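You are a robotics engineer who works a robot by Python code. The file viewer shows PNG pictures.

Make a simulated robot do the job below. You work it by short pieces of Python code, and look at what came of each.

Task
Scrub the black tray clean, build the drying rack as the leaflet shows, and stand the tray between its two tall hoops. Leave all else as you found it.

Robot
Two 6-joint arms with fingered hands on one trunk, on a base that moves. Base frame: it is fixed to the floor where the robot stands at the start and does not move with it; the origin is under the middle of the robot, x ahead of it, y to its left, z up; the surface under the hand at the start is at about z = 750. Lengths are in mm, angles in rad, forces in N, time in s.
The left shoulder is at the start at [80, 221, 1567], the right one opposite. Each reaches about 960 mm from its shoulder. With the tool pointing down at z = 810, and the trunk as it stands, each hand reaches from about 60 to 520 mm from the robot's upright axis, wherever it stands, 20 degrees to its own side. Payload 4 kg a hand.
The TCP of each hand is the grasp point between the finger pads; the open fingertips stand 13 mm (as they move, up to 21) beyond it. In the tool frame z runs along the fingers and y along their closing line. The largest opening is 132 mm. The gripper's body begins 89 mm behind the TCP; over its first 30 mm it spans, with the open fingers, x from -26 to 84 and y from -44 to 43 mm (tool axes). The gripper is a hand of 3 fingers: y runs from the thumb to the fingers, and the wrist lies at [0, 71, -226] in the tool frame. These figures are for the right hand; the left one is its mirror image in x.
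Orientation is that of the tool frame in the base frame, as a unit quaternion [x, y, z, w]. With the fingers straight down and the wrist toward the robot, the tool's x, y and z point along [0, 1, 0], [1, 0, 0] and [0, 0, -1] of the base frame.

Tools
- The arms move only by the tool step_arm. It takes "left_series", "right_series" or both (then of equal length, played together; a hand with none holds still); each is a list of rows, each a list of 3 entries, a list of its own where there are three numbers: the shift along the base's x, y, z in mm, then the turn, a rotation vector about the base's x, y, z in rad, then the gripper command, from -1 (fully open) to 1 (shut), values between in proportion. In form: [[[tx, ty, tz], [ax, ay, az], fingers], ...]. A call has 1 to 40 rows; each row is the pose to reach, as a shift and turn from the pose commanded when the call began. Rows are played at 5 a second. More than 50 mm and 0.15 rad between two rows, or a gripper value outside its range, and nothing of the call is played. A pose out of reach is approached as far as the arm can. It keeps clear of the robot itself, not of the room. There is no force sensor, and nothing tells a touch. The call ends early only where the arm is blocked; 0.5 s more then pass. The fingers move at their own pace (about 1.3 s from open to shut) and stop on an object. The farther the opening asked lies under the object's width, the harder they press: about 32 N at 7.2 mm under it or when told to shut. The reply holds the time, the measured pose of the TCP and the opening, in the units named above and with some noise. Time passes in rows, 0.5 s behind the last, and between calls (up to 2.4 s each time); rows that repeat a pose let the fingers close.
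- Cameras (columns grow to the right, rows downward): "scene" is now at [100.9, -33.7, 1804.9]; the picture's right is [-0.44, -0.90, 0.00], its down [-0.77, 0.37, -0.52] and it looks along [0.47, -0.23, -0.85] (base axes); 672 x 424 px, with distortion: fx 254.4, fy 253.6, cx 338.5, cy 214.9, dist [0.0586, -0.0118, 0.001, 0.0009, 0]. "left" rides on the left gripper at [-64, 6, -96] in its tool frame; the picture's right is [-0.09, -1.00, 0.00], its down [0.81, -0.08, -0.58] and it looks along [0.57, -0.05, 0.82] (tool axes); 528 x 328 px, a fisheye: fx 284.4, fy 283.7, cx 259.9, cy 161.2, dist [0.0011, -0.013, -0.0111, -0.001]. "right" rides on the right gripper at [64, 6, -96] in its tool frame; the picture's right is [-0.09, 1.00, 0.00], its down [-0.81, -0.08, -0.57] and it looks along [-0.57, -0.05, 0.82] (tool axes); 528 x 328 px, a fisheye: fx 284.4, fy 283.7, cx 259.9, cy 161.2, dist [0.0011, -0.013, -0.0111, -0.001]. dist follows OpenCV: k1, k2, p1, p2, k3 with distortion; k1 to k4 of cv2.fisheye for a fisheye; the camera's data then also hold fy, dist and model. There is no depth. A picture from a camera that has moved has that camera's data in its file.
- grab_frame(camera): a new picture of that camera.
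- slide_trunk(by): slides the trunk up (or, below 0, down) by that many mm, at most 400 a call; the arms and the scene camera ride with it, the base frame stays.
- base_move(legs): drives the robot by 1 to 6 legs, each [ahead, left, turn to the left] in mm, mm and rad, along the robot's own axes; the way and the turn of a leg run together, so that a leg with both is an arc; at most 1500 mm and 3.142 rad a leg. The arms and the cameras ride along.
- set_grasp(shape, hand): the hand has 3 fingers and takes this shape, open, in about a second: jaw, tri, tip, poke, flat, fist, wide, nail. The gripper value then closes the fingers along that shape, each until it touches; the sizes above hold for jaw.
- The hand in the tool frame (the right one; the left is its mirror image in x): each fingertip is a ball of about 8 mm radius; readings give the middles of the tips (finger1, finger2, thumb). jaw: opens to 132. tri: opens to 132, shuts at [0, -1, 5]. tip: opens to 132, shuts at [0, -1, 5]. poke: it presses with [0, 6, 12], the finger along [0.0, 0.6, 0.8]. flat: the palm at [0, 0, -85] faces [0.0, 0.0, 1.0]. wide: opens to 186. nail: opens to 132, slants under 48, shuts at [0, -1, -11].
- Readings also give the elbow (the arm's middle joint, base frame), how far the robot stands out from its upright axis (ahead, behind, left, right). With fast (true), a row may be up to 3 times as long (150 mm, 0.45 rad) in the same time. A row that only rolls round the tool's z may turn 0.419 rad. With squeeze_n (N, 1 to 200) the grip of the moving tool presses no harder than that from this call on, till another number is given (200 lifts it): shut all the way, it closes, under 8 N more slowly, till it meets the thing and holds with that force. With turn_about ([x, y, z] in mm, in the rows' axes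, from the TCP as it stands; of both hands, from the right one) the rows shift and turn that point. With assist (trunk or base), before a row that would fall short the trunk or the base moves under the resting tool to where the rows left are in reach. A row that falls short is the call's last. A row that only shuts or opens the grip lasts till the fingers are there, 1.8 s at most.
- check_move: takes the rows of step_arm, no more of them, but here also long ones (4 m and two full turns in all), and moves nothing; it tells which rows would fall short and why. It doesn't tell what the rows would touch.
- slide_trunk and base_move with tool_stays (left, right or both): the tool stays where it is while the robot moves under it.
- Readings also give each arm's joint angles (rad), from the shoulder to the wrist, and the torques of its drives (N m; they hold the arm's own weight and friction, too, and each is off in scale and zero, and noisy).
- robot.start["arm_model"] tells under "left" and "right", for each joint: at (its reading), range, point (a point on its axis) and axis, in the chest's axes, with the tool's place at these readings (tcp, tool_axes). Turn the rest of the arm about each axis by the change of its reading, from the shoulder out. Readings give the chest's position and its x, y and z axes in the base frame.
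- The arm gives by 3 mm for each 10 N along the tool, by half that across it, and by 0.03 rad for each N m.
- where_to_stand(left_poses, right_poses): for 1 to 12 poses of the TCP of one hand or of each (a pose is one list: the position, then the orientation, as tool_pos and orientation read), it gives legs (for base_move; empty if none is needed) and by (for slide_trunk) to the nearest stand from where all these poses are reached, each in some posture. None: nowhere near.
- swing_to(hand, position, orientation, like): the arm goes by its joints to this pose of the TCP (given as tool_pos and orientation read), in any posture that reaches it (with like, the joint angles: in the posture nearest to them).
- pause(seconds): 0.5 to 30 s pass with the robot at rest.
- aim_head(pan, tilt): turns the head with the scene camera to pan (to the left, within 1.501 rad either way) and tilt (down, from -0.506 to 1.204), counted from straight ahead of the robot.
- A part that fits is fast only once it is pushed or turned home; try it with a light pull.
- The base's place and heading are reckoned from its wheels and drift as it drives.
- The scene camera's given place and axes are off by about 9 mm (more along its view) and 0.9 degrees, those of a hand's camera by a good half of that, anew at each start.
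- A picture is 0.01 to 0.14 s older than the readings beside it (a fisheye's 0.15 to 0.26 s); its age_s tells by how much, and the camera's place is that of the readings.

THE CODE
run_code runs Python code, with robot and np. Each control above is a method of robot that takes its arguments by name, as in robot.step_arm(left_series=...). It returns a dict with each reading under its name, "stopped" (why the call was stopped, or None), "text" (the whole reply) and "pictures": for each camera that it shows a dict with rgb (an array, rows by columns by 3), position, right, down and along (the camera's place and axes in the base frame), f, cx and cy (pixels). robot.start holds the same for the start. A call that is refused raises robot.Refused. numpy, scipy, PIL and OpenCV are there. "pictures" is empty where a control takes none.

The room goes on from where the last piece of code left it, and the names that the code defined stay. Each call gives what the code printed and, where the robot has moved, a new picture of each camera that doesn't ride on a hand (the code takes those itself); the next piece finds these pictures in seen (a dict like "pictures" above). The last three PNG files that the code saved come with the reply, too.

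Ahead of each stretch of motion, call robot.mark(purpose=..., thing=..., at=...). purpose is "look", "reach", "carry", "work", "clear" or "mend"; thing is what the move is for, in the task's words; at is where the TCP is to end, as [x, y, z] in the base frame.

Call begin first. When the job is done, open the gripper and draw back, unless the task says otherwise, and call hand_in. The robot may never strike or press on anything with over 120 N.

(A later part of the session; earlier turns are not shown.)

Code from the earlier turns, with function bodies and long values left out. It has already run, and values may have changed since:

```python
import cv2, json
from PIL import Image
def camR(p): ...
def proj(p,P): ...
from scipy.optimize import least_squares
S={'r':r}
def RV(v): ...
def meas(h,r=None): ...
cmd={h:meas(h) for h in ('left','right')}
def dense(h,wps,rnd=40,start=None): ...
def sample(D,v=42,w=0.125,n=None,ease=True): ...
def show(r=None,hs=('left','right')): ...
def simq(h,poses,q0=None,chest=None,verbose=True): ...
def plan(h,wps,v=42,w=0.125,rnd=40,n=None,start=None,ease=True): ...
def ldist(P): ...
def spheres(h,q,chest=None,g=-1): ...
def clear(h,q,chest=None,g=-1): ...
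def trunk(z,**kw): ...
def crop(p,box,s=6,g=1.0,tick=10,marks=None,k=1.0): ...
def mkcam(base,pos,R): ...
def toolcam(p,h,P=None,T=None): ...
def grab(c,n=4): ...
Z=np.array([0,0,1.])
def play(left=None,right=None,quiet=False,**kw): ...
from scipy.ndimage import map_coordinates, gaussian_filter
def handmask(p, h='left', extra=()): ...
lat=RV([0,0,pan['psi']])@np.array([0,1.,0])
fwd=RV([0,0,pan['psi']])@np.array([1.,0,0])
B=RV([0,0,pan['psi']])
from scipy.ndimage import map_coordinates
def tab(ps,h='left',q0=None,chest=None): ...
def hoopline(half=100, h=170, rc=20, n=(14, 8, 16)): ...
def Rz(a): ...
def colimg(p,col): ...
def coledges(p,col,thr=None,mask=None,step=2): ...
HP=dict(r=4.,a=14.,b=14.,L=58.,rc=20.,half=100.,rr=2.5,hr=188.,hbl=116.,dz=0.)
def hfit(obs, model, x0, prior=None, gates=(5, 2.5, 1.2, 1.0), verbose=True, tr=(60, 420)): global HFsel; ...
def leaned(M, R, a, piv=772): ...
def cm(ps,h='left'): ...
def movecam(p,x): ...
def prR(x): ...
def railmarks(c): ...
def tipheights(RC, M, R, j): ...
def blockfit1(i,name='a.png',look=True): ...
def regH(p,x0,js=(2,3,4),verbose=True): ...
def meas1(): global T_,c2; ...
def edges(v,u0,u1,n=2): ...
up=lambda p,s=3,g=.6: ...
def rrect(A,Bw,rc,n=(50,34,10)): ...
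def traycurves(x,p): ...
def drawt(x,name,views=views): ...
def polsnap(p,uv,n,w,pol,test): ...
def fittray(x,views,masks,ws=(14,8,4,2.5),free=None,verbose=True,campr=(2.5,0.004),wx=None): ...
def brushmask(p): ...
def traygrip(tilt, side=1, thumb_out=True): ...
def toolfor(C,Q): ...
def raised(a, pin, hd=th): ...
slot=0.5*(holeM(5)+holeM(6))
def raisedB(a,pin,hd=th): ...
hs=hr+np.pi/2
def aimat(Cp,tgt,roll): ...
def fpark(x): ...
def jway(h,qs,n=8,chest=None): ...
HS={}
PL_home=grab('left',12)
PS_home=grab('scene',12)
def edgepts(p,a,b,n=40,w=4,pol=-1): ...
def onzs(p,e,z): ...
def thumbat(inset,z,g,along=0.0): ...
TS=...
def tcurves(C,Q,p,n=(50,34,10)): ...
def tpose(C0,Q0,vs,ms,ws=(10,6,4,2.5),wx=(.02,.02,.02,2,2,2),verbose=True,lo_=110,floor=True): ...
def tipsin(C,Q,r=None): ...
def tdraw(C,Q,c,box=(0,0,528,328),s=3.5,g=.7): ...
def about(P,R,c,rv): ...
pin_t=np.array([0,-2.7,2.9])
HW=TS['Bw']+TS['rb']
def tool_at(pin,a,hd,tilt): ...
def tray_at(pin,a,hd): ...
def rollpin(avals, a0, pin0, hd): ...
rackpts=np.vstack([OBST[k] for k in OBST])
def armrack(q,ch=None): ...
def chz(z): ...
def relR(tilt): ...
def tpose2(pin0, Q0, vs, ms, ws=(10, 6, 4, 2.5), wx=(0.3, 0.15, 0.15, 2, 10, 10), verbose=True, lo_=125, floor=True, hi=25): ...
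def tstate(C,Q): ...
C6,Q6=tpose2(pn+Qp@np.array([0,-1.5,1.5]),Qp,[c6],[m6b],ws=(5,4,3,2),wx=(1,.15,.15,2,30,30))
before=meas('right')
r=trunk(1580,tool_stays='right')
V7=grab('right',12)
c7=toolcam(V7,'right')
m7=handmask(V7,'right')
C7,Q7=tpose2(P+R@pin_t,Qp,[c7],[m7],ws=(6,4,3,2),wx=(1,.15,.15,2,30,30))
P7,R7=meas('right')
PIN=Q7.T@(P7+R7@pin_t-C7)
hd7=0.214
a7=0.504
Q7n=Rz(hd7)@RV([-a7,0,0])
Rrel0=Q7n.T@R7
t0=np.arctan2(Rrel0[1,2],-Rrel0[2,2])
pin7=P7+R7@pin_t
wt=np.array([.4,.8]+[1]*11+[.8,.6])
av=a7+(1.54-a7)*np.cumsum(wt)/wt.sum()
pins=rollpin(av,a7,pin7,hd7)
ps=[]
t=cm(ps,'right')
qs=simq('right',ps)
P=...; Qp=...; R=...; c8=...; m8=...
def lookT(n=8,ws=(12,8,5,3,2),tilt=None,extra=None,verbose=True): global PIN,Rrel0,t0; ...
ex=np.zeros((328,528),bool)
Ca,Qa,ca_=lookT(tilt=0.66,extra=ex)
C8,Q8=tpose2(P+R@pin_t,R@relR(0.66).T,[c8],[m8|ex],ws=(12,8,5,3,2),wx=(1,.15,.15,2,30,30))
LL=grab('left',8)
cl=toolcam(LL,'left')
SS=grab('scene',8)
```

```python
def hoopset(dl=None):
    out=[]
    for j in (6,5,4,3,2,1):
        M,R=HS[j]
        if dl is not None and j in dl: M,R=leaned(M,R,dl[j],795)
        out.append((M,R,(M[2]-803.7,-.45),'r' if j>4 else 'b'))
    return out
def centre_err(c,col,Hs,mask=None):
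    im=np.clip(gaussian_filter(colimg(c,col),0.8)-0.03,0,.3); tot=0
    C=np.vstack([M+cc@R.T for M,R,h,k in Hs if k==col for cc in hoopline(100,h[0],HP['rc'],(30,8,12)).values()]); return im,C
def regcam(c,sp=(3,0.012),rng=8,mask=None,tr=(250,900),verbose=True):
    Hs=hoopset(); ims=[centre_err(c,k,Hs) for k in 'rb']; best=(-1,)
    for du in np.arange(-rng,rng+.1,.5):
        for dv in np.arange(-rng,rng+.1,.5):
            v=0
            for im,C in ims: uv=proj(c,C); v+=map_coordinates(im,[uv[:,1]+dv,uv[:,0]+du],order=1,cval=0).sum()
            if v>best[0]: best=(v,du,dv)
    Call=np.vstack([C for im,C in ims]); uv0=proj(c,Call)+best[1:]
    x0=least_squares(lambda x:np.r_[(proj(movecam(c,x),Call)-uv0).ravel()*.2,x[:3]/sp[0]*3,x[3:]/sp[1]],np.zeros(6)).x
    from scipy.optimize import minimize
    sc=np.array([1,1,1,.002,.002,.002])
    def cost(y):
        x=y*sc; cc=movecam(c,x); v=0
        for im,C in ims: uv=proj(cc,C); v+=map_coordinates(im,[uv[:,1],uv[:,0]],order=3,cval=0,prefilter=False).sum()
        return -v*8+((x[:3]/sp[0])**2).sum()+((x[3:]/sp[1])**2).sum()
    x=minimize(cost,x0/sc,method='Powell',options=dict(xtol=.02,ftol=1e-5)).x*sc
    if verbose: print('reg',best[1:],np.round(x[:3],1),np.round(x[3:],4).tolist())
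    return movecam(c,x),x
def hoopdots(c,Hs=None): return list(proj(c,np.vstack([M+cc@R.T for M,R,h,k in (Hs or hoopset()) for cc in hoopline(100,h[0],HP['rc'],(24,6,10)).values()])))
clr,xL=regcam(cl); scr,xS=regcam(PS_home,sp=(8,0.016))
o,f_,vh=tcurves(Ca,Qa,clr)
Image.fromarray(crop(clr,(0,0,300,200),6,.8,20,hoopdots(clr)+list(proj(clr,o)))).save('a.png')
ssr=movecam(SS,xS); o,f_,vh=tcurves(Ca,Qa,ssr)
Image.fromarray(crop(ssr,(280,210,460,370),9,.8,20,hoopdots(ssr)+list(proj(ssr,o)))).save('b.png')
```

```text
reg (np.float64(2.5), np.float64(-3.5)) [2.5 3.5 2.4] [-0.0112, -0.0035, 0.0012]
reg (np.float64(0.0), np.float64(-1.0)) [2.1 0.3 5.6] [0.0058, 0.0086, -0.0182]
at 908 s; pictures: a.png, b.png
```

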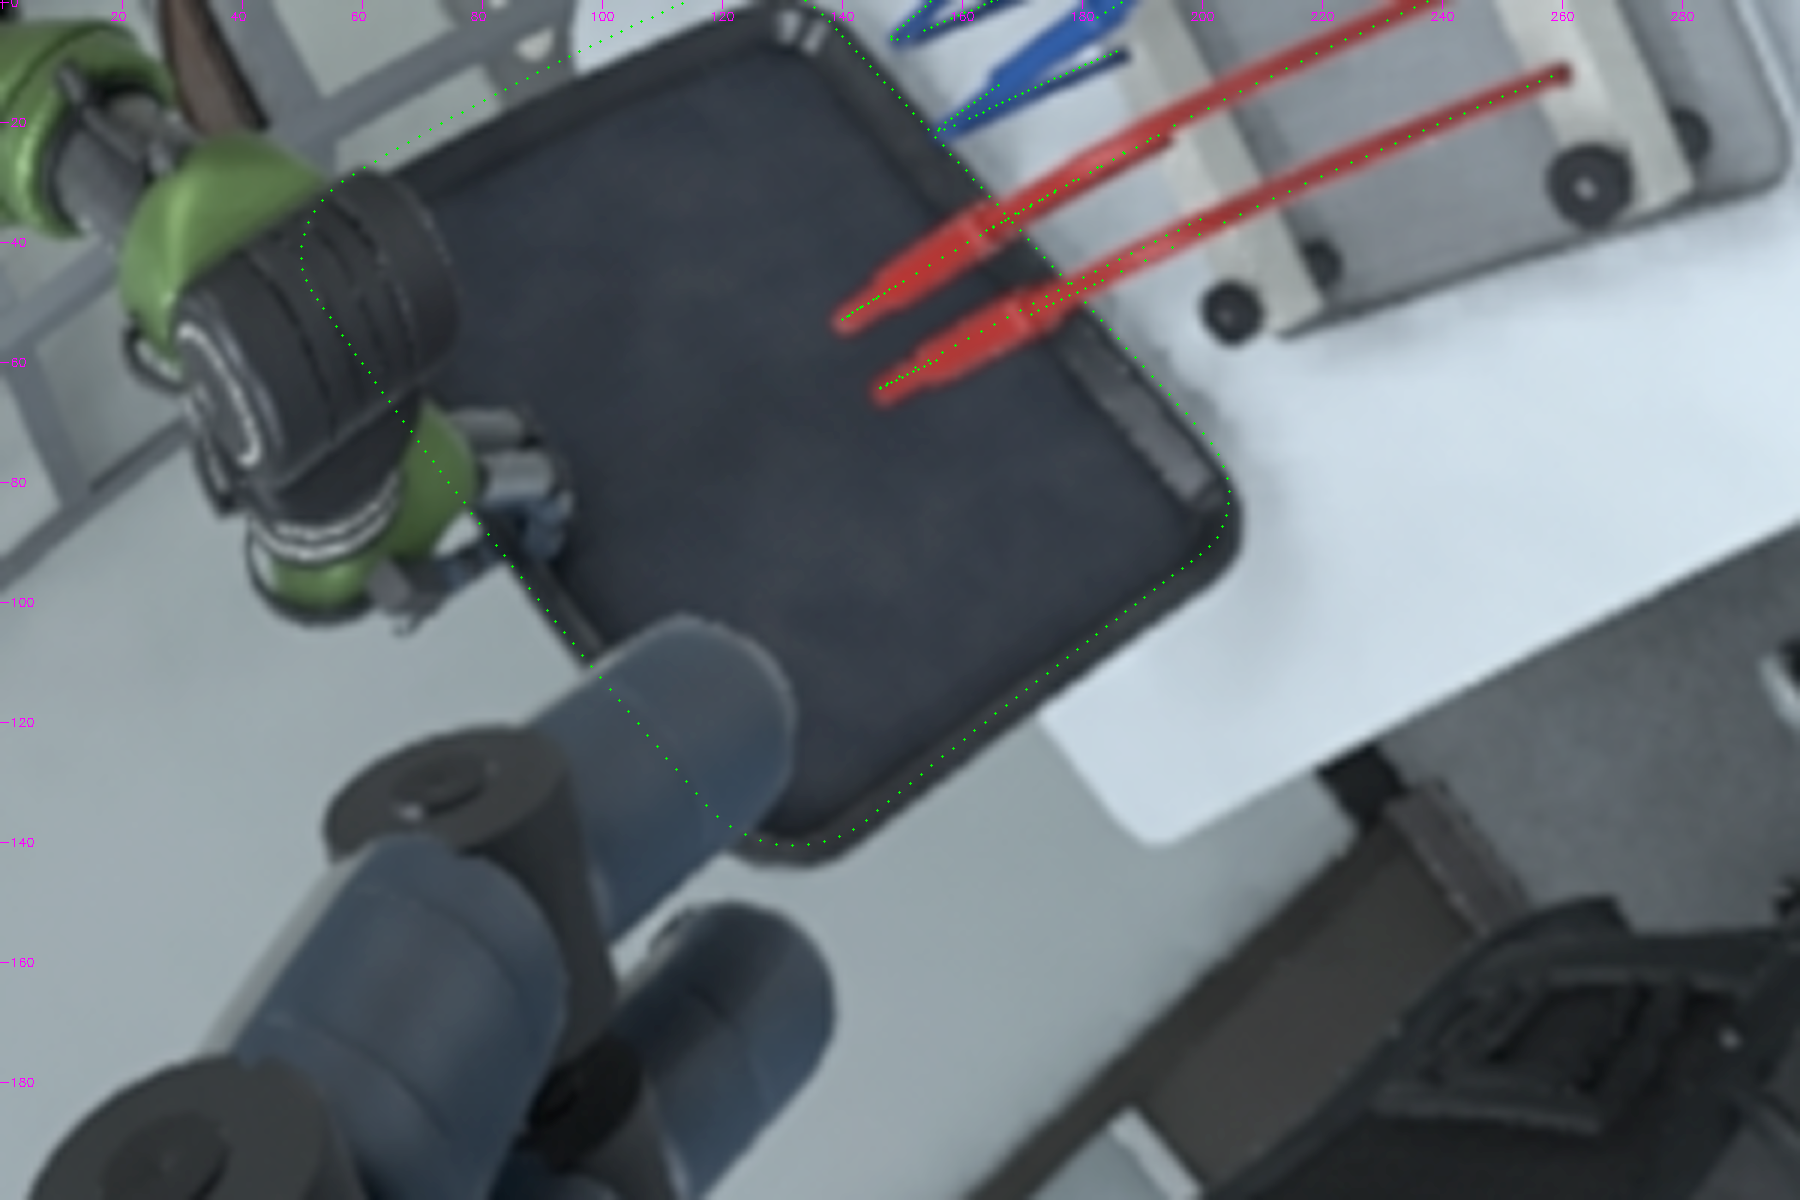

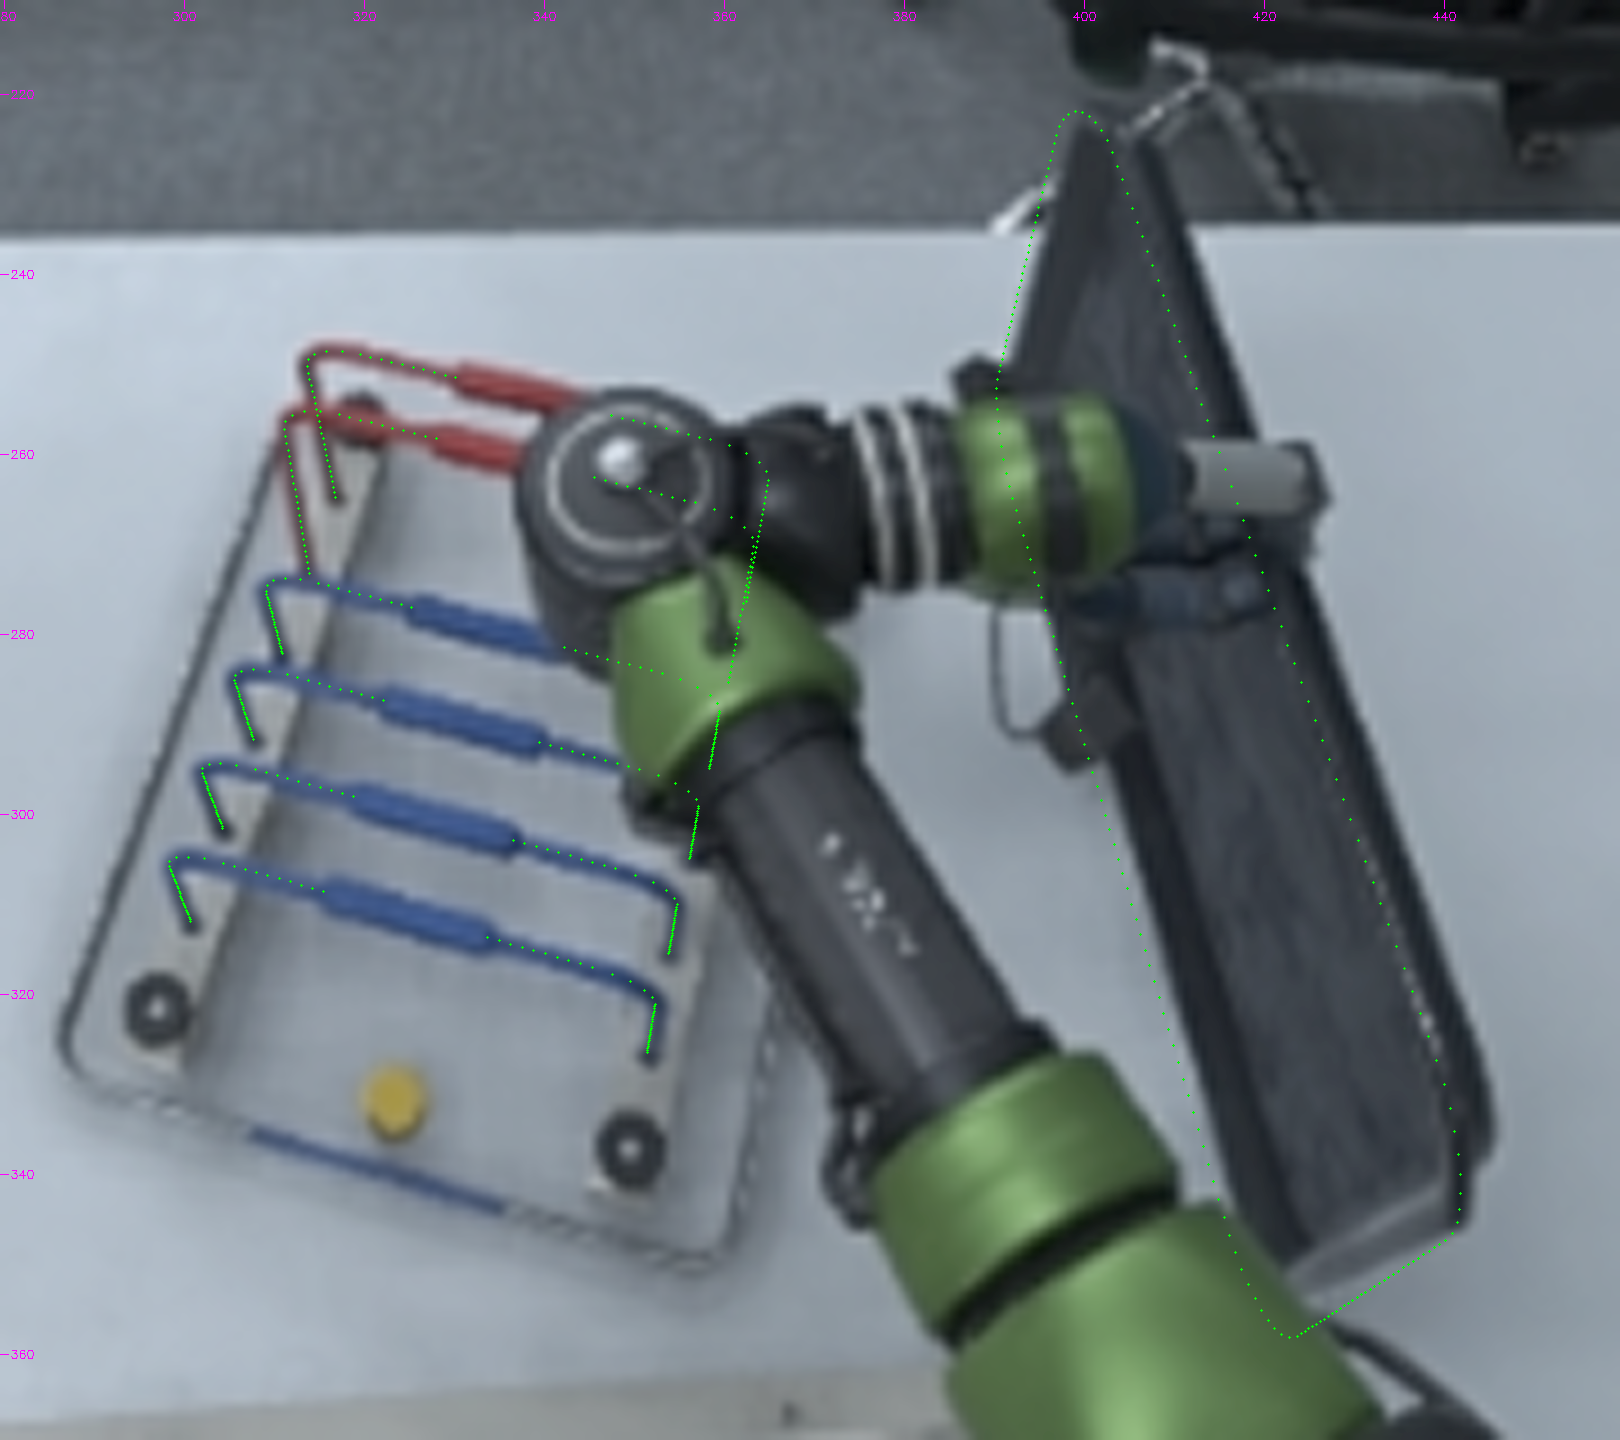

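```python
def setrel(C,Q):
    global PIN,Rrel0,t0
    P,R=meas('right'); PIN=Q.T@(P+R@pin_t-C); Rrel0=Q.T@R; t0=np.arctan2(Rrel0[1,2],-Rrel0[2,2])
setrel(Ca,Qa)
def tool_for(C,Q): R=Q@Rrel0; return C+Q@PIN-R@pin_t,R
def tray_of(P,R): Q=R@Rrel0.T; return P+R@pin_t-Q@PIN,Q
def slotpose(f,zb,a=np.pi/2,l=0.0,dh=0.0):
    # f: place of the lip's middle at the lower edge, along fwd from the slot's middle; zb: height of the lower edge
    Q=Rz(hs+dh)@RV([-a,0,0]); e=np.r_[slot[:2],zb]+fwd*f+lat*l; return e-Q@np.array([0,HW,18.3]),Q
gx,gy=np.meshgrid(np.linspace(-205,205,28),np.linspace(-151,151,21)); TPT=np.vstack([np.c_[gx.ravel(),gy.ravel(),np.full(gx.size,z)] for z in (0,20)])
Pm,Rm=meas('right'); Pc,Rc=cmd['right']; pnow=Pm+Rm@pin_t
def wp(pin,hd,a=np.pi/2): Q=Rz(hd)@RV([-a,0,0]); R=Q@Rrel0; return (np.array(pin,float)-R@pin_t,R,1.0)
wend=tool_for(*slotpose(0.4,1008))+(1.0,)
wps=[wp((845,-175,1190),0.33,1.59),wp((868,-140,1305),0.72),wp((893,-10,1315),1.15),wend]
psC=plan('right',wps,v=34,w=0.085,rnd=70)
qs=simq('right',psC); sl=spheres('left',np.array(S['r']['left_joint angles']),None,-.6)
for k,(p,q) in enumerate(zip(psC,qs)):
    C,Q=tray_of(p[0],p[1]); X=C+TPT@Q.T; s=spheres('right',q,None,1)[:18]
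    d=lambda s:int((np.linalg.norm(s[:,None,:3]-X[None],axis=2).min(1)-s[:,3]).min())
    print(k+1,np.round(p[0]).astype(int),'hd %.2f'%np.arctan2(Q[1,0],Q[0,0]),np.round(q[[0,1,3,4,5,6]],2),'bottom',int(X[:,2].min()),'rack',int(np.linalg.norm(X[:,None]-rackpts[None,::2],axis=2).min()),'arm',d(s),'left',d(sl),'leaf',int(ldist(X).min()),int(clear('right',q,None,1)['leaf']))
print(cm(psC,'right'))
```

```text
right rows 18 worst err 0.0 max jump 0.14 end [-1.09  0.23  0.    1.93 -1.28 -1.09 -2.21] min [-1.09  0.09  0.    1.32 -1.68 -1.89 -2.25] max [-0.8   0.23  0.    2.13 -1.28 -1.09 -1.53]
1 [ 839 -166 1082] hd 0.22 [-0.8   0.18  1.32 -1.64 -1.89 -1.53] bottom 790 rack 116 arm 99 left 522 leaf 91 100
2 [ 840 -168 1115] hd 0.25 [-0.8   0.15  1.47 -1.66 -1.85 -1.64] bottom 823 rack 113 arm 97 left 512 leaf 100 109
3 [ 842 -169 1147] hd 0.29 [-0.8   0.13  1.59 -1.68 -1.8  -1.73] bottom 857 rack 115 arm 99 left 503 leaf 109 119
4 [ 845 -168 1180] hd 0.34 [-0.8   0.11  1.71 -1.68 -1.75 -1.83] bottom 890 rack 123 arm 108 left 491 leaf 120 130
5 [ 849 -163 1212] hd 0.42 [-0.81  0.1   1.82 -1.67 -1.68 -1.92] bottom 923 rack 116 arm 123 left 475 leaf 132 141
6 [ 853 -156 1239] hd 0.50 [-0.82  0.09  1.92 -1.65 -1.61 -2.  ] bottom 950 rack 102 arm 138 left 456 leaf 145 151
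7 [ 858 -149 1263] hd 0.58 [-0.83  0.09  2.   -1.61 -1.54 -2.08] bottom 974 rack 90 arm 142 left 435 leaf 157 160
8 [ 862 -137 1282] hd 0.66 [-0.85  0.09  2.06 -1.57 -1.48 -2.14] bottom 993 rack 80 arm 142 left 411 leaf 166 166
9 [ 867 -122 1296] hd 0.75 [-0.87  0.1   2.1  -1.53 -1.43 -2.18] bottom 1007 rack 70 arm 142 left 385 leaf 173 169
10 [ 871 -103 1305] hd 0.83 [-0.9   0.1   2.12 -1.49 -1.39 -2.22] bottom 1016 rack 61 arm 142 left 356 leaf 178 170
11 [ 876  -80 1309] hd 0.91 [-0.93  0.11  2.13 -1.45 -1.35 -2.23] bottom 1020 rack 53 arm 142 left 325 leaf 184 170
12 [ 881  -56 1311] hd 0.99 [-0.96  0.11  2.13 -1.42 -1.31 -2.24] bottom 1022 rack 49 arm 142 left 294 leaf 190 170
13 [ 886  -29 1312] hd 1.07 [-0.99  0.12  2.12 -1.38 -1.27 -2.25] bottom 1023 rack 46 arm 142 left 261 leaf 199 170
14 [ 892    0 1311] hd 1.16 [-1.01  0.14  2.1  -1.35 -1.23 -2.25] bottom 1022 rack 45 arm 142 left 227 leaf 211 169
15 [ 900   31 1308] hd 1.23 [-1.04  0.16  2.05 -1.32 -1.18 -2.25] bottom 1019 rack 42 arm 142 left 191 leaf 227 168
16 [ 908   62 1303] hd 1.30 [-1.06  0.19  2.   -1.3  -1.14 -2.23] bottom 1014 rack 36 arm 142 left 159 leaf 245 168
17 [ 915   88 1299] hd 1.35 [-1.08  0.22  1.95 -1.29 -1.11 -2.21] bottom 1010 rack 32 arm 142 left 134 leaf 262 168
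18 [ 918   98 1297] hd 1.38 [-1.09  0.23  1.93 -1.28 -1.09 -2.21] bottom 1008 rack 31 arm 142 left 123 leaf 270 168
every row is in reach
at 908 s; pictures: scene
```

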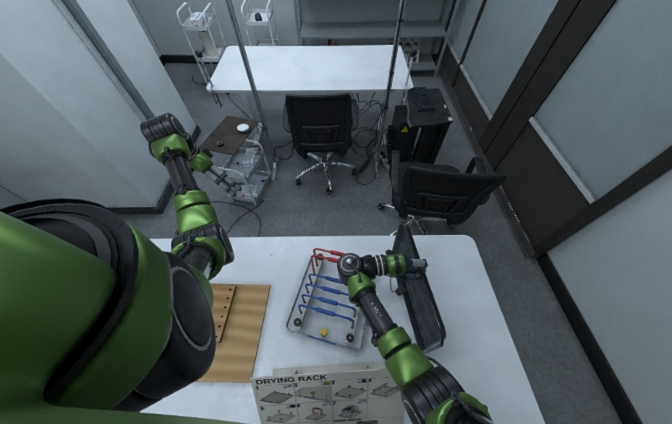

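```python
Dn=dense('right',wps,70); fine=sample(Dn,34/12,0.085/12,ease=False)
wt=np.array([.25,.55,.8]+[1]*15+[.85,.65,.45,.25,.1]); idx=np.round(np.cumsum(wt)/wt.sum()*len(fine)).astype(int)-1
psC=[fine[i] for i in idx]; t=cm(psC,'right'); print(len(psC),t)
if t.startswith('every'):
    robot.mark(purpose='carry',thing='black tray',at=[float(v) for v in tool_for(*slotpose(0,803.7))[0]])
    play(right=psC); print(S['r']['right_fingertips'])
    V9=grab('right',8); c9=toolcam(V9,'right'); LL=grab('left',10); cl=toolcam(LL,'left'); SS=grab('scene',8)
    Cp,Qp=tray_of(*meas('right'))
    Image.fromarray(crop(c9,(0,0,528,328),3.5,.7,20,hoopdots(c9)+list(proj(c9,tcurves(Cp,Qp,c9)[0])))).save('a.png')
    c_=movecam(cl,xL); Image.fromarray(crop(c_,(0,0,300,200),6,.7,20,hoopdots(c_)+list(proj(c_,tcurves(Cp,Qp,c_)[0])))).save('b.png')
    c_=movecam(SS,xS); Image.fromarray(crop(c_,(250,140,450,360),7,.7,20,hoopdots(c_)+list(proj(c_,tcurves(Cp,Qp,c_)[0])))).save('c.png')
```

```text
23 every row is in reach
right t 914.1 pos [ 919.5   99.9 1298.1] err [1.46 1.44 1.27] rot [-0.001, 0.003, 0.004] gap 6.8 q [-1.09  0.23  0.    1.93 -1.28 -1.09 -2.21] tq [-1.79 15.43  0.37  9.72 -1.4   0.95 -0.07]
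[[12.2, 4.9, 3.8], [-12.3, 5.2, 3.4], [0.2, -6.6, 0.9]]
at 914 s; pictures: scene, a.png, b.png, c.png
```

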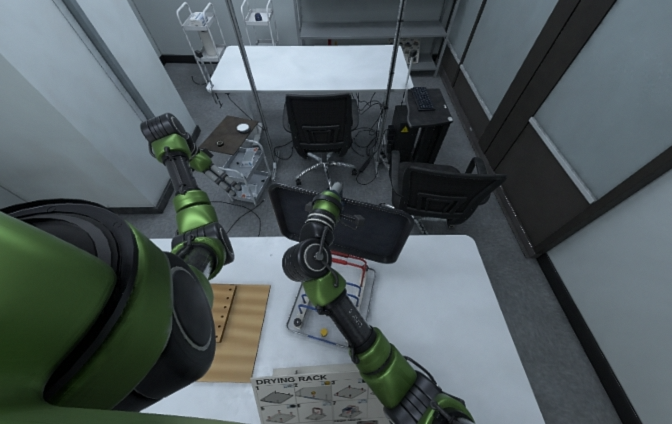

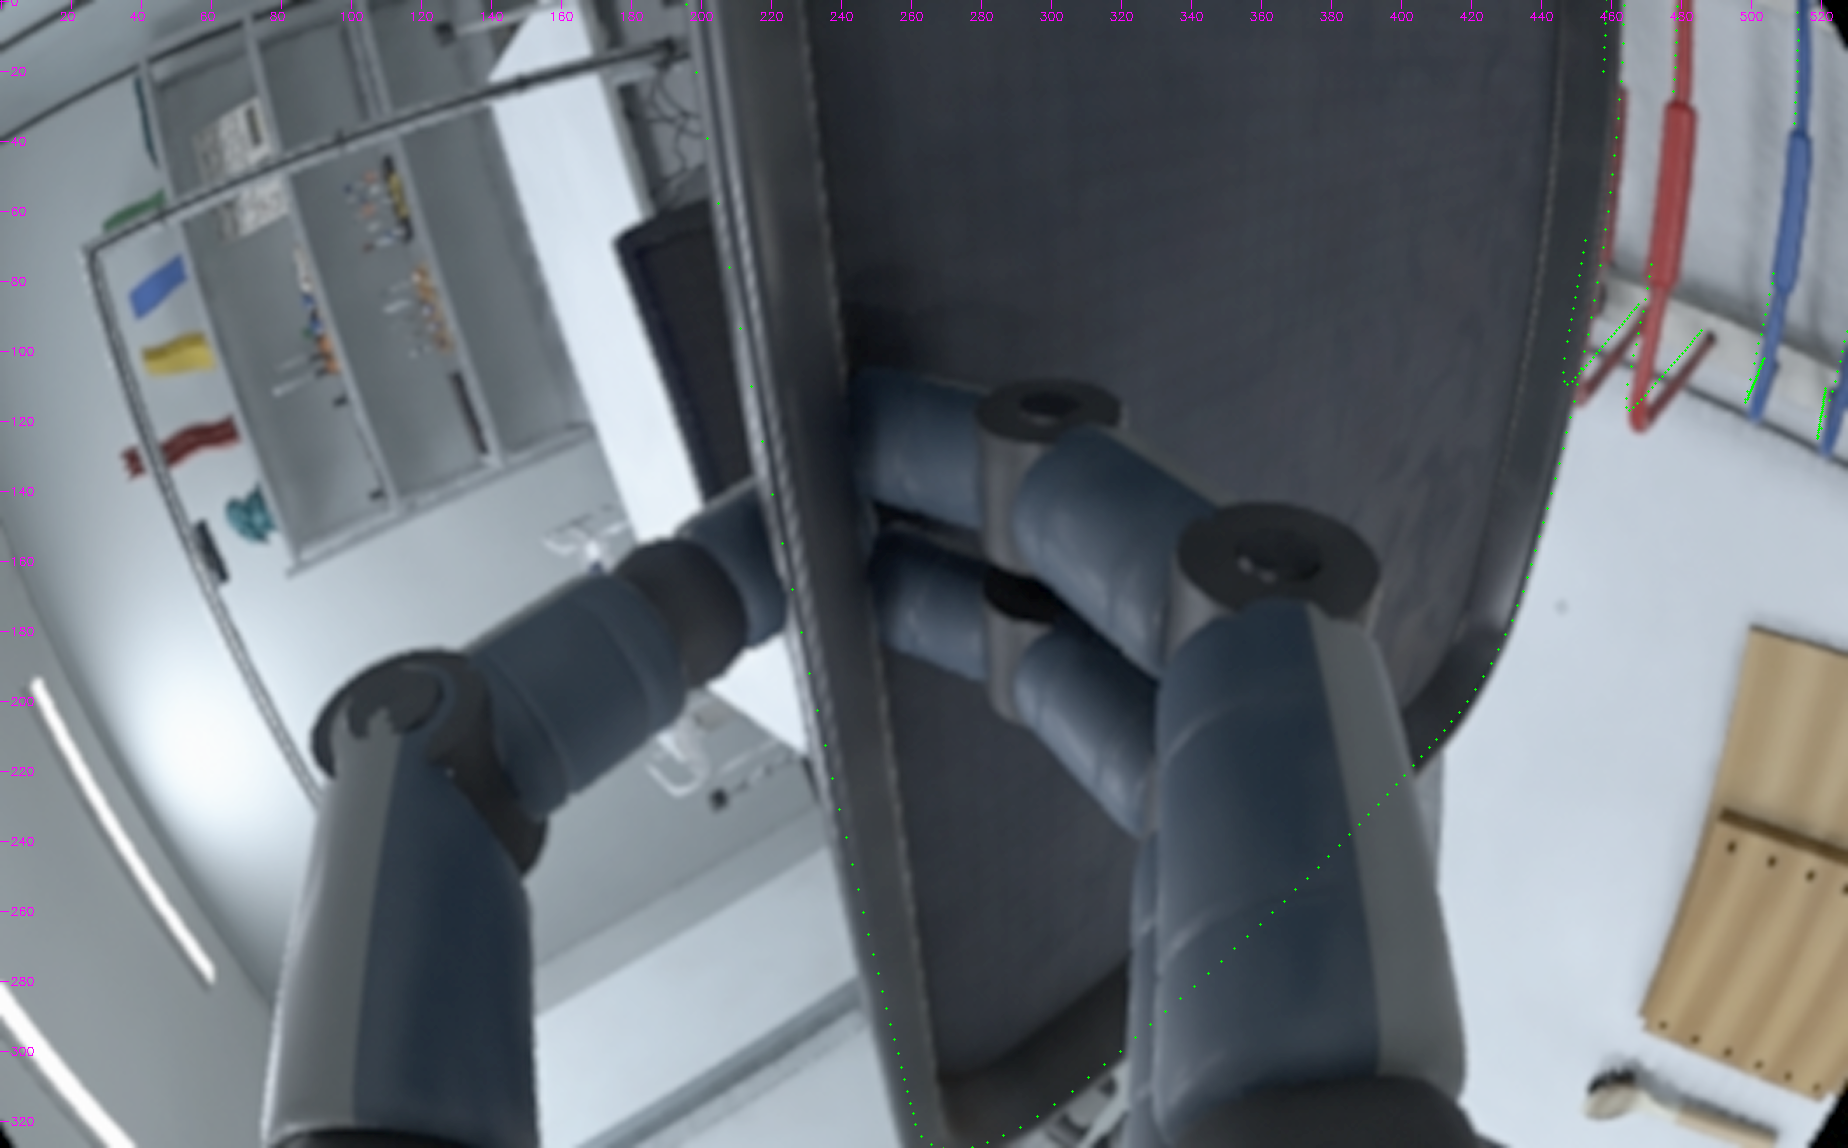

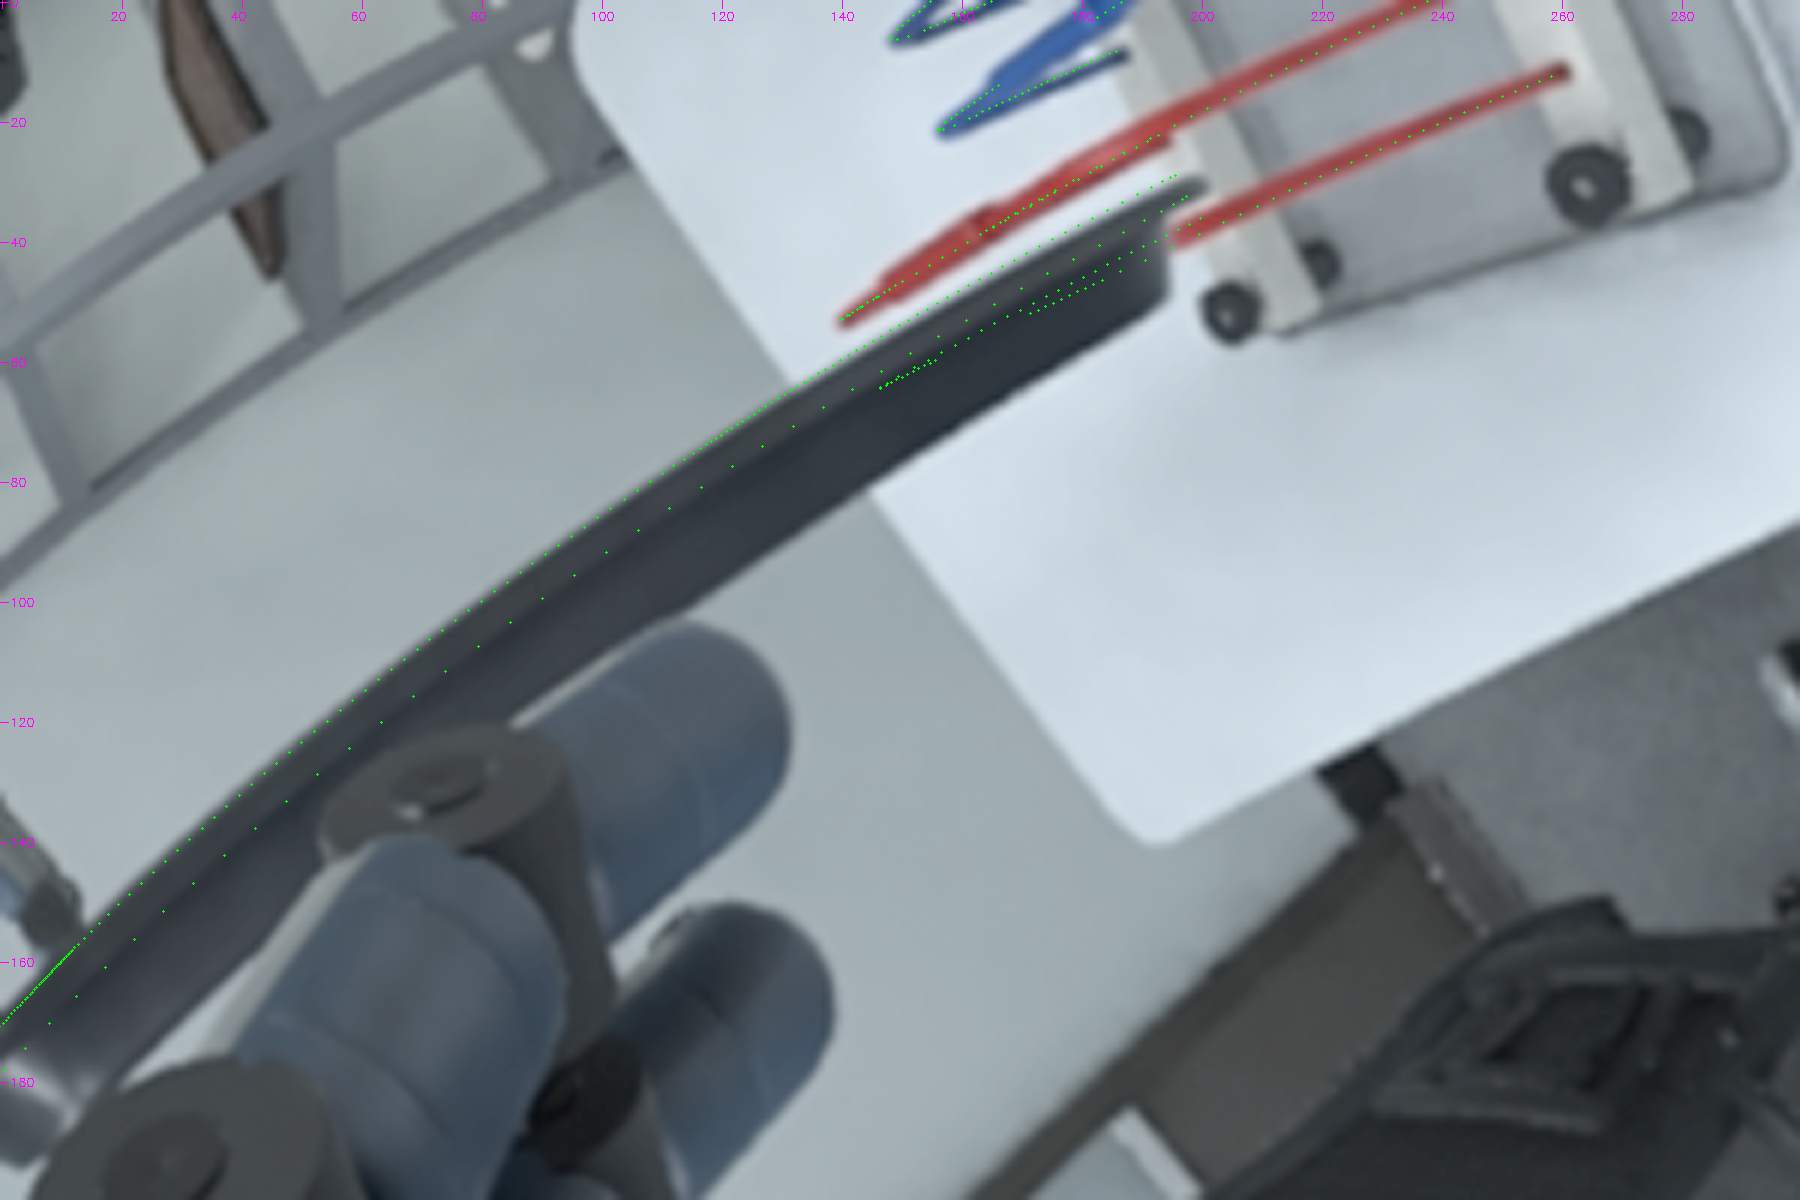

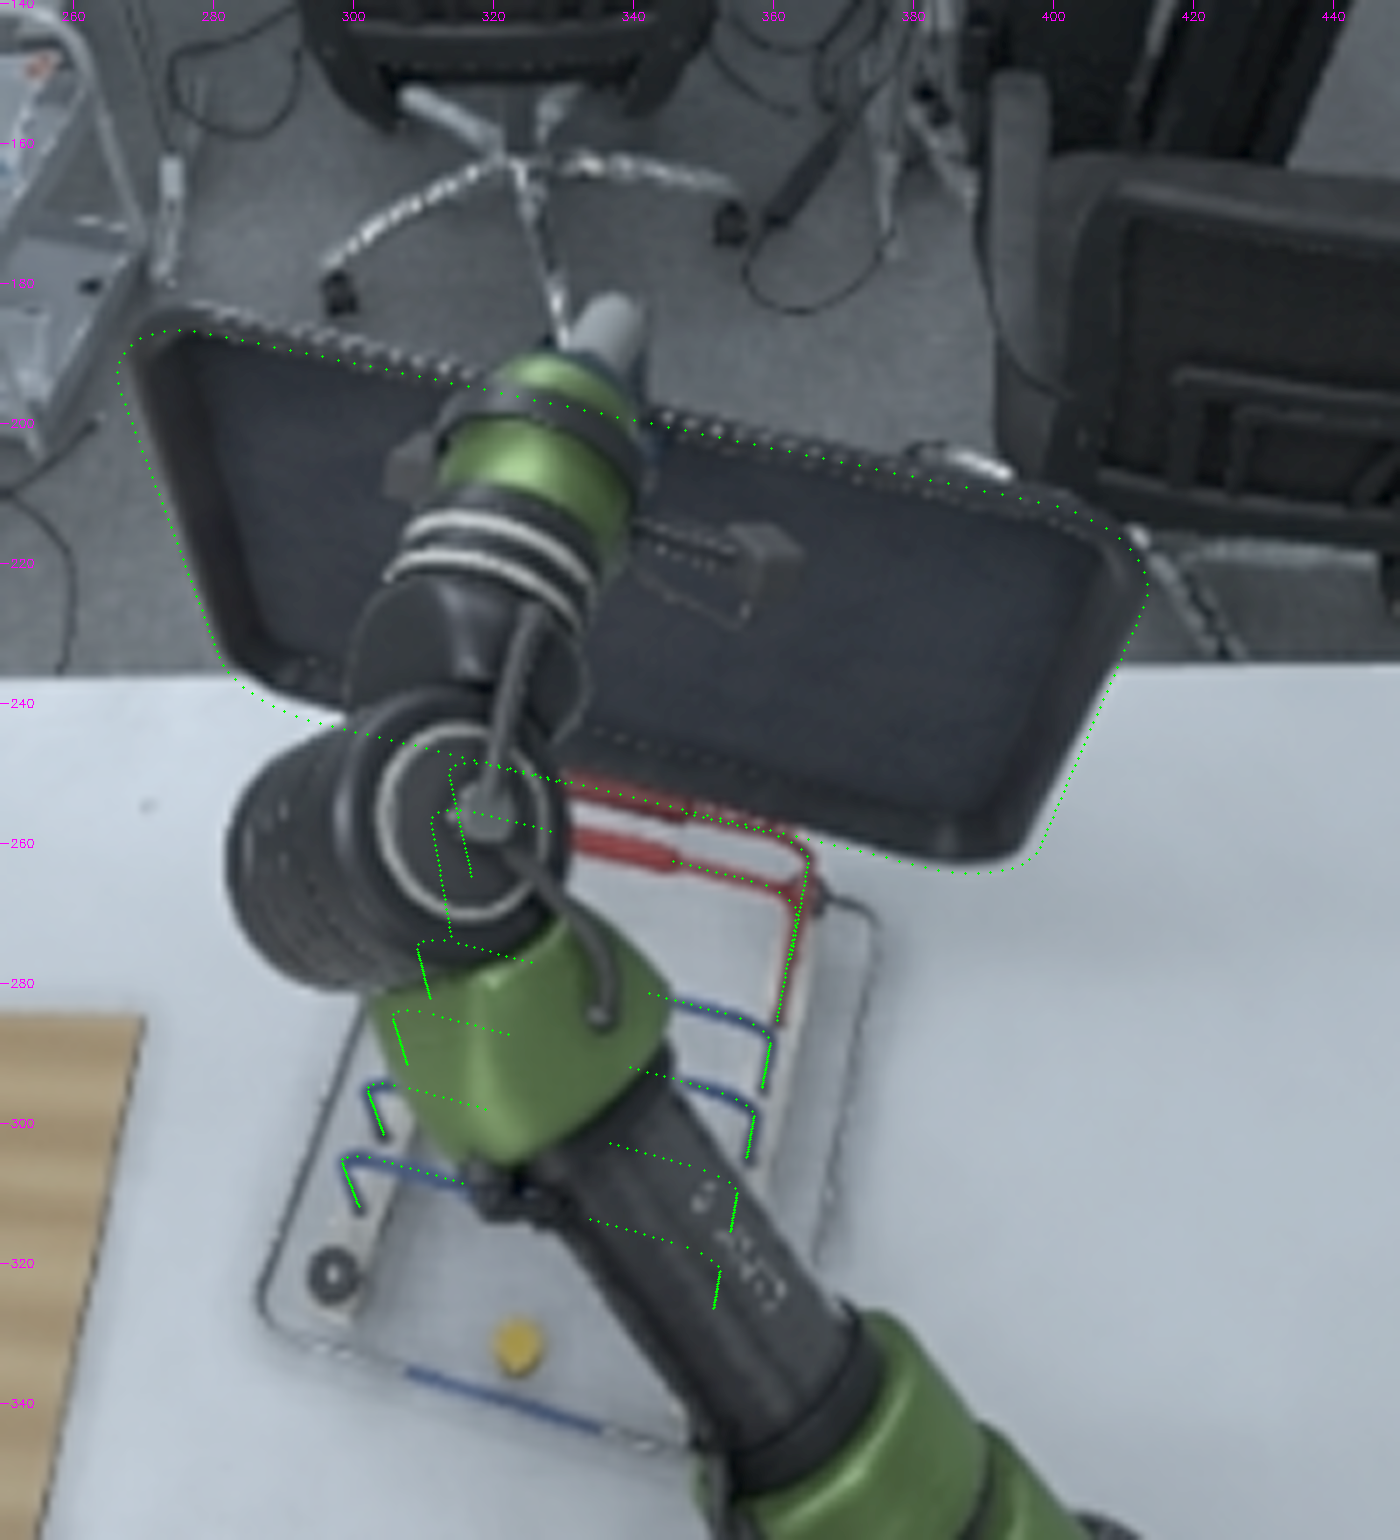

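```python
def traymask(c,C,Q,grow=2):
    m=np.zeros(c['rgb'].shape[:2],np.uint8); P,N=rrect(TS['A']+2.5,HW,TS['rc']+2.5,(40,30,8))
    for sc in np.linspace(0,1,2):
        for z,ins in ((20.5,0),(0,15)):
            X=C+(P-N*ins+Z*z)@Q.T; d=(X-c['position'])@np.array(c['along']); uv=proj(c,X); uv=np.clip(uv,-2000,2000); cv2.fillPoly(m,[np.round(uv).astype(np.int32)],1)
    return cv2.dilate(m,np.ones((2*grow+1,)*2,np.uint8))>0
def regedge(c,mask,sp=(3,0.008),tr=(250,800),x0=None,dl=None,freelean=False,gates=(4,2.5,1.5,1.0),verbose=True):
    # move the rack rigidly about the camera to match, then give the camera the opposite move
    obs=[]
    for k in 'rb':
        try: e=coledges(c,k,thr=0.08 if k=='r' else 0.1,step=1,mask=mask)
        except Exception: continue
        uv=np.array(hoopdots(c,[h for h in hoopset(dl) if h[3]==k])); Cc=np.vstack([M+cc@R.T for M,R,h,kk in hoopset(dl) if kk==k for cc in hoopline(100,h[0],HP['rc'],(80,12,30)).values()]+[M+np.outer(np.linspace(-33,33,20),R[:,1]) for M,R,h,kk in hoopset(dl) if kk==k]); uv=proj(c,Cc)
        e=e[np.linalg.norm(e[:,None]-uv[None],axis=2).min(1)<12]
        if len(e): obs.append((c,e,k))
    o=c['position']; d0=dl or {}
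    def m(x):
        T=RV(x[3:6]); return HP,[(o+T@(M-o)+x[:3],T@R,(h[0]+5,x[6]),k) for M,R,h,k in hoopset({5:d0.get(5,0)+x[7],6:d0.get(6,0)+x[8]})]
    pr=lambda x:np.r_[x[:3]/sp[0],x[3:6]/sp[1],(x[6]+.3)*2,x[7:9]*(10 if freelean else 3000)]
    x=hfit(obs,m,np.r_[np.zeros(6),-.3,0,0] if x0 is None else x0,prior=pr,gates=gates,tr=tr,verbose=verbose)
    T=RV(x[3:6]); return mkcam(c,o-T.T@x[:3],camR(c)@T),x
def slotstate(C,Q):
    out=[]
    for l in (100,0,-100):
        e=C+Q@np.array([l,HW,18.3])-np.r_[slot[:2],0]; out.append(np.round(B.T@e,1).tolist())
    hd=np.arctan2(Q[1,0],Q[0,0]); a=np.arctan2(Q[:,2]@Rz(hd)[:,1],Q[2,2])
    print('lip (fwd,lat,z) left/mid/right',out,'yaw %.3f a-90 %.3f pitch %.3f'%(hd-hs,a-np.pi/2,np.arcsin(Q[2,0])))
V9=grab('right',12); c9=toolcam(V9,'right'); m9=handmask(V9,'right')
ex=np.zeros((328,528),bool); ex[300:,:]=True; ex[55:150,:222]=True; ex[0:120,440:470]=False
Cp,Qp=tray_of(*meas('right')); P,R=meas('right')
C9,Q9=tpose2(P+R@pin_t,Qp,[c9],[m9|ex],ws=(4,3,2),wx=(1,.15,.15,2,30,30)); tstate(C9,Q9); slotstate(C9,Q9)
c9r,x9=regedge(c9,traymask(c9,C9,Q9,1)|m9)
def tocam(C,Q,c,cr): T=camR(cr).T@camR(c); return cr['position']+T@(C-c['position']),T@Q
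C9r,Q9r=tocam(C9,Q9,c9,c9r); slotstate(C9r,Q9r)
Image.fromarray(crop(c9r,(420,0,528,150),10,.7,10,hoopdots(c9r)+list(proj(c9r,tcurves(C9r,Q9r,c9r,(90,50,12))[0])))).save('a.png')
cl0=toolcam(PL_home,'left'); cl0r,xl0=regedge(cl0,handmask(PL_home,'left'),x0=np.r_[0,0,0,0,0,0,-.3,0,0],gates=(6,4,2.5,1.5,1.0))
LL=grab('left',12); cl=toolcam(LL,'left'); cl_=movecam(cl,xL); mk=traymask(cl_,C9r,Q9r,3)
clr,xl=regedge(cl_,mk|handmask(LL,'left')); print(clr['position'],cl0r['position'],cl['position'])
X=[]
Pq,Nq=rrect(TS['A']+2.5,HW,TS['rc']+2.5,(40,60,10))
for z,ins in ((20.8,2),(16,0),(0,16)): X.append(C9r+(Pq-Nq*ins+Z*z)@Q9r.T)
Image.fromarray(crop(clr,(110,0,270,100),12,.7,10,hoopdots(clr)+list(proj(clr,np.vstack(X))))).save('b.png')
```

```text
d [ 0.  -0.3  0.7] [0.0047, 0.0028, -0.0359] rms 0.69 [93, 9]
heading 1.378 a 1.564 pitch 0.034 tilt 0.650 pinch in tray [   3.7 -137.6    6.2] low [1031.  1015.1 1020.2 1004.3]
lip (fwd,lat,z) left/mid/right [[-1.3, 111.6, 1013.1], [-1.2, 11.6, 1009.7], [-1.1, -88.3, 1006.3]] yaw 0.001 a-90 -0.007 pitch 0.034
hfit [-30.708, 7.635, -12.632, -0.007, -0.064, 0.023, 0.76, 0.0, -0.013] n [245, 247] of [293, 264] rms 0.5
lip (fwd,lat,z) left/mid/right [[13.0, 105.6, 1018.1], [10.6, 5.7, 1015.4], [8.1, -94.2, 1012.6]] yaw -0.025 a-90 -0.072 pitch 0.028
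hfit [-16.974, 28.184, -0.947, -0.008, -0.08, -0.0, 10.437, 0.0, -0.024] n [257, 32] of [422, 100] rms 0.82
hfit [27.202, -25.735, -4.934, 0.018, -0.007, -0.078, 12.143, 0.0, 0.0] n [91, 44] of [309, 95] rms 0.73
[ 967.42  583.09 1239.79] [1011.44  527.71 1232.74] [ 994.04  555.99 1232.68]
at 914 s; pictures: a.png, b.png
```

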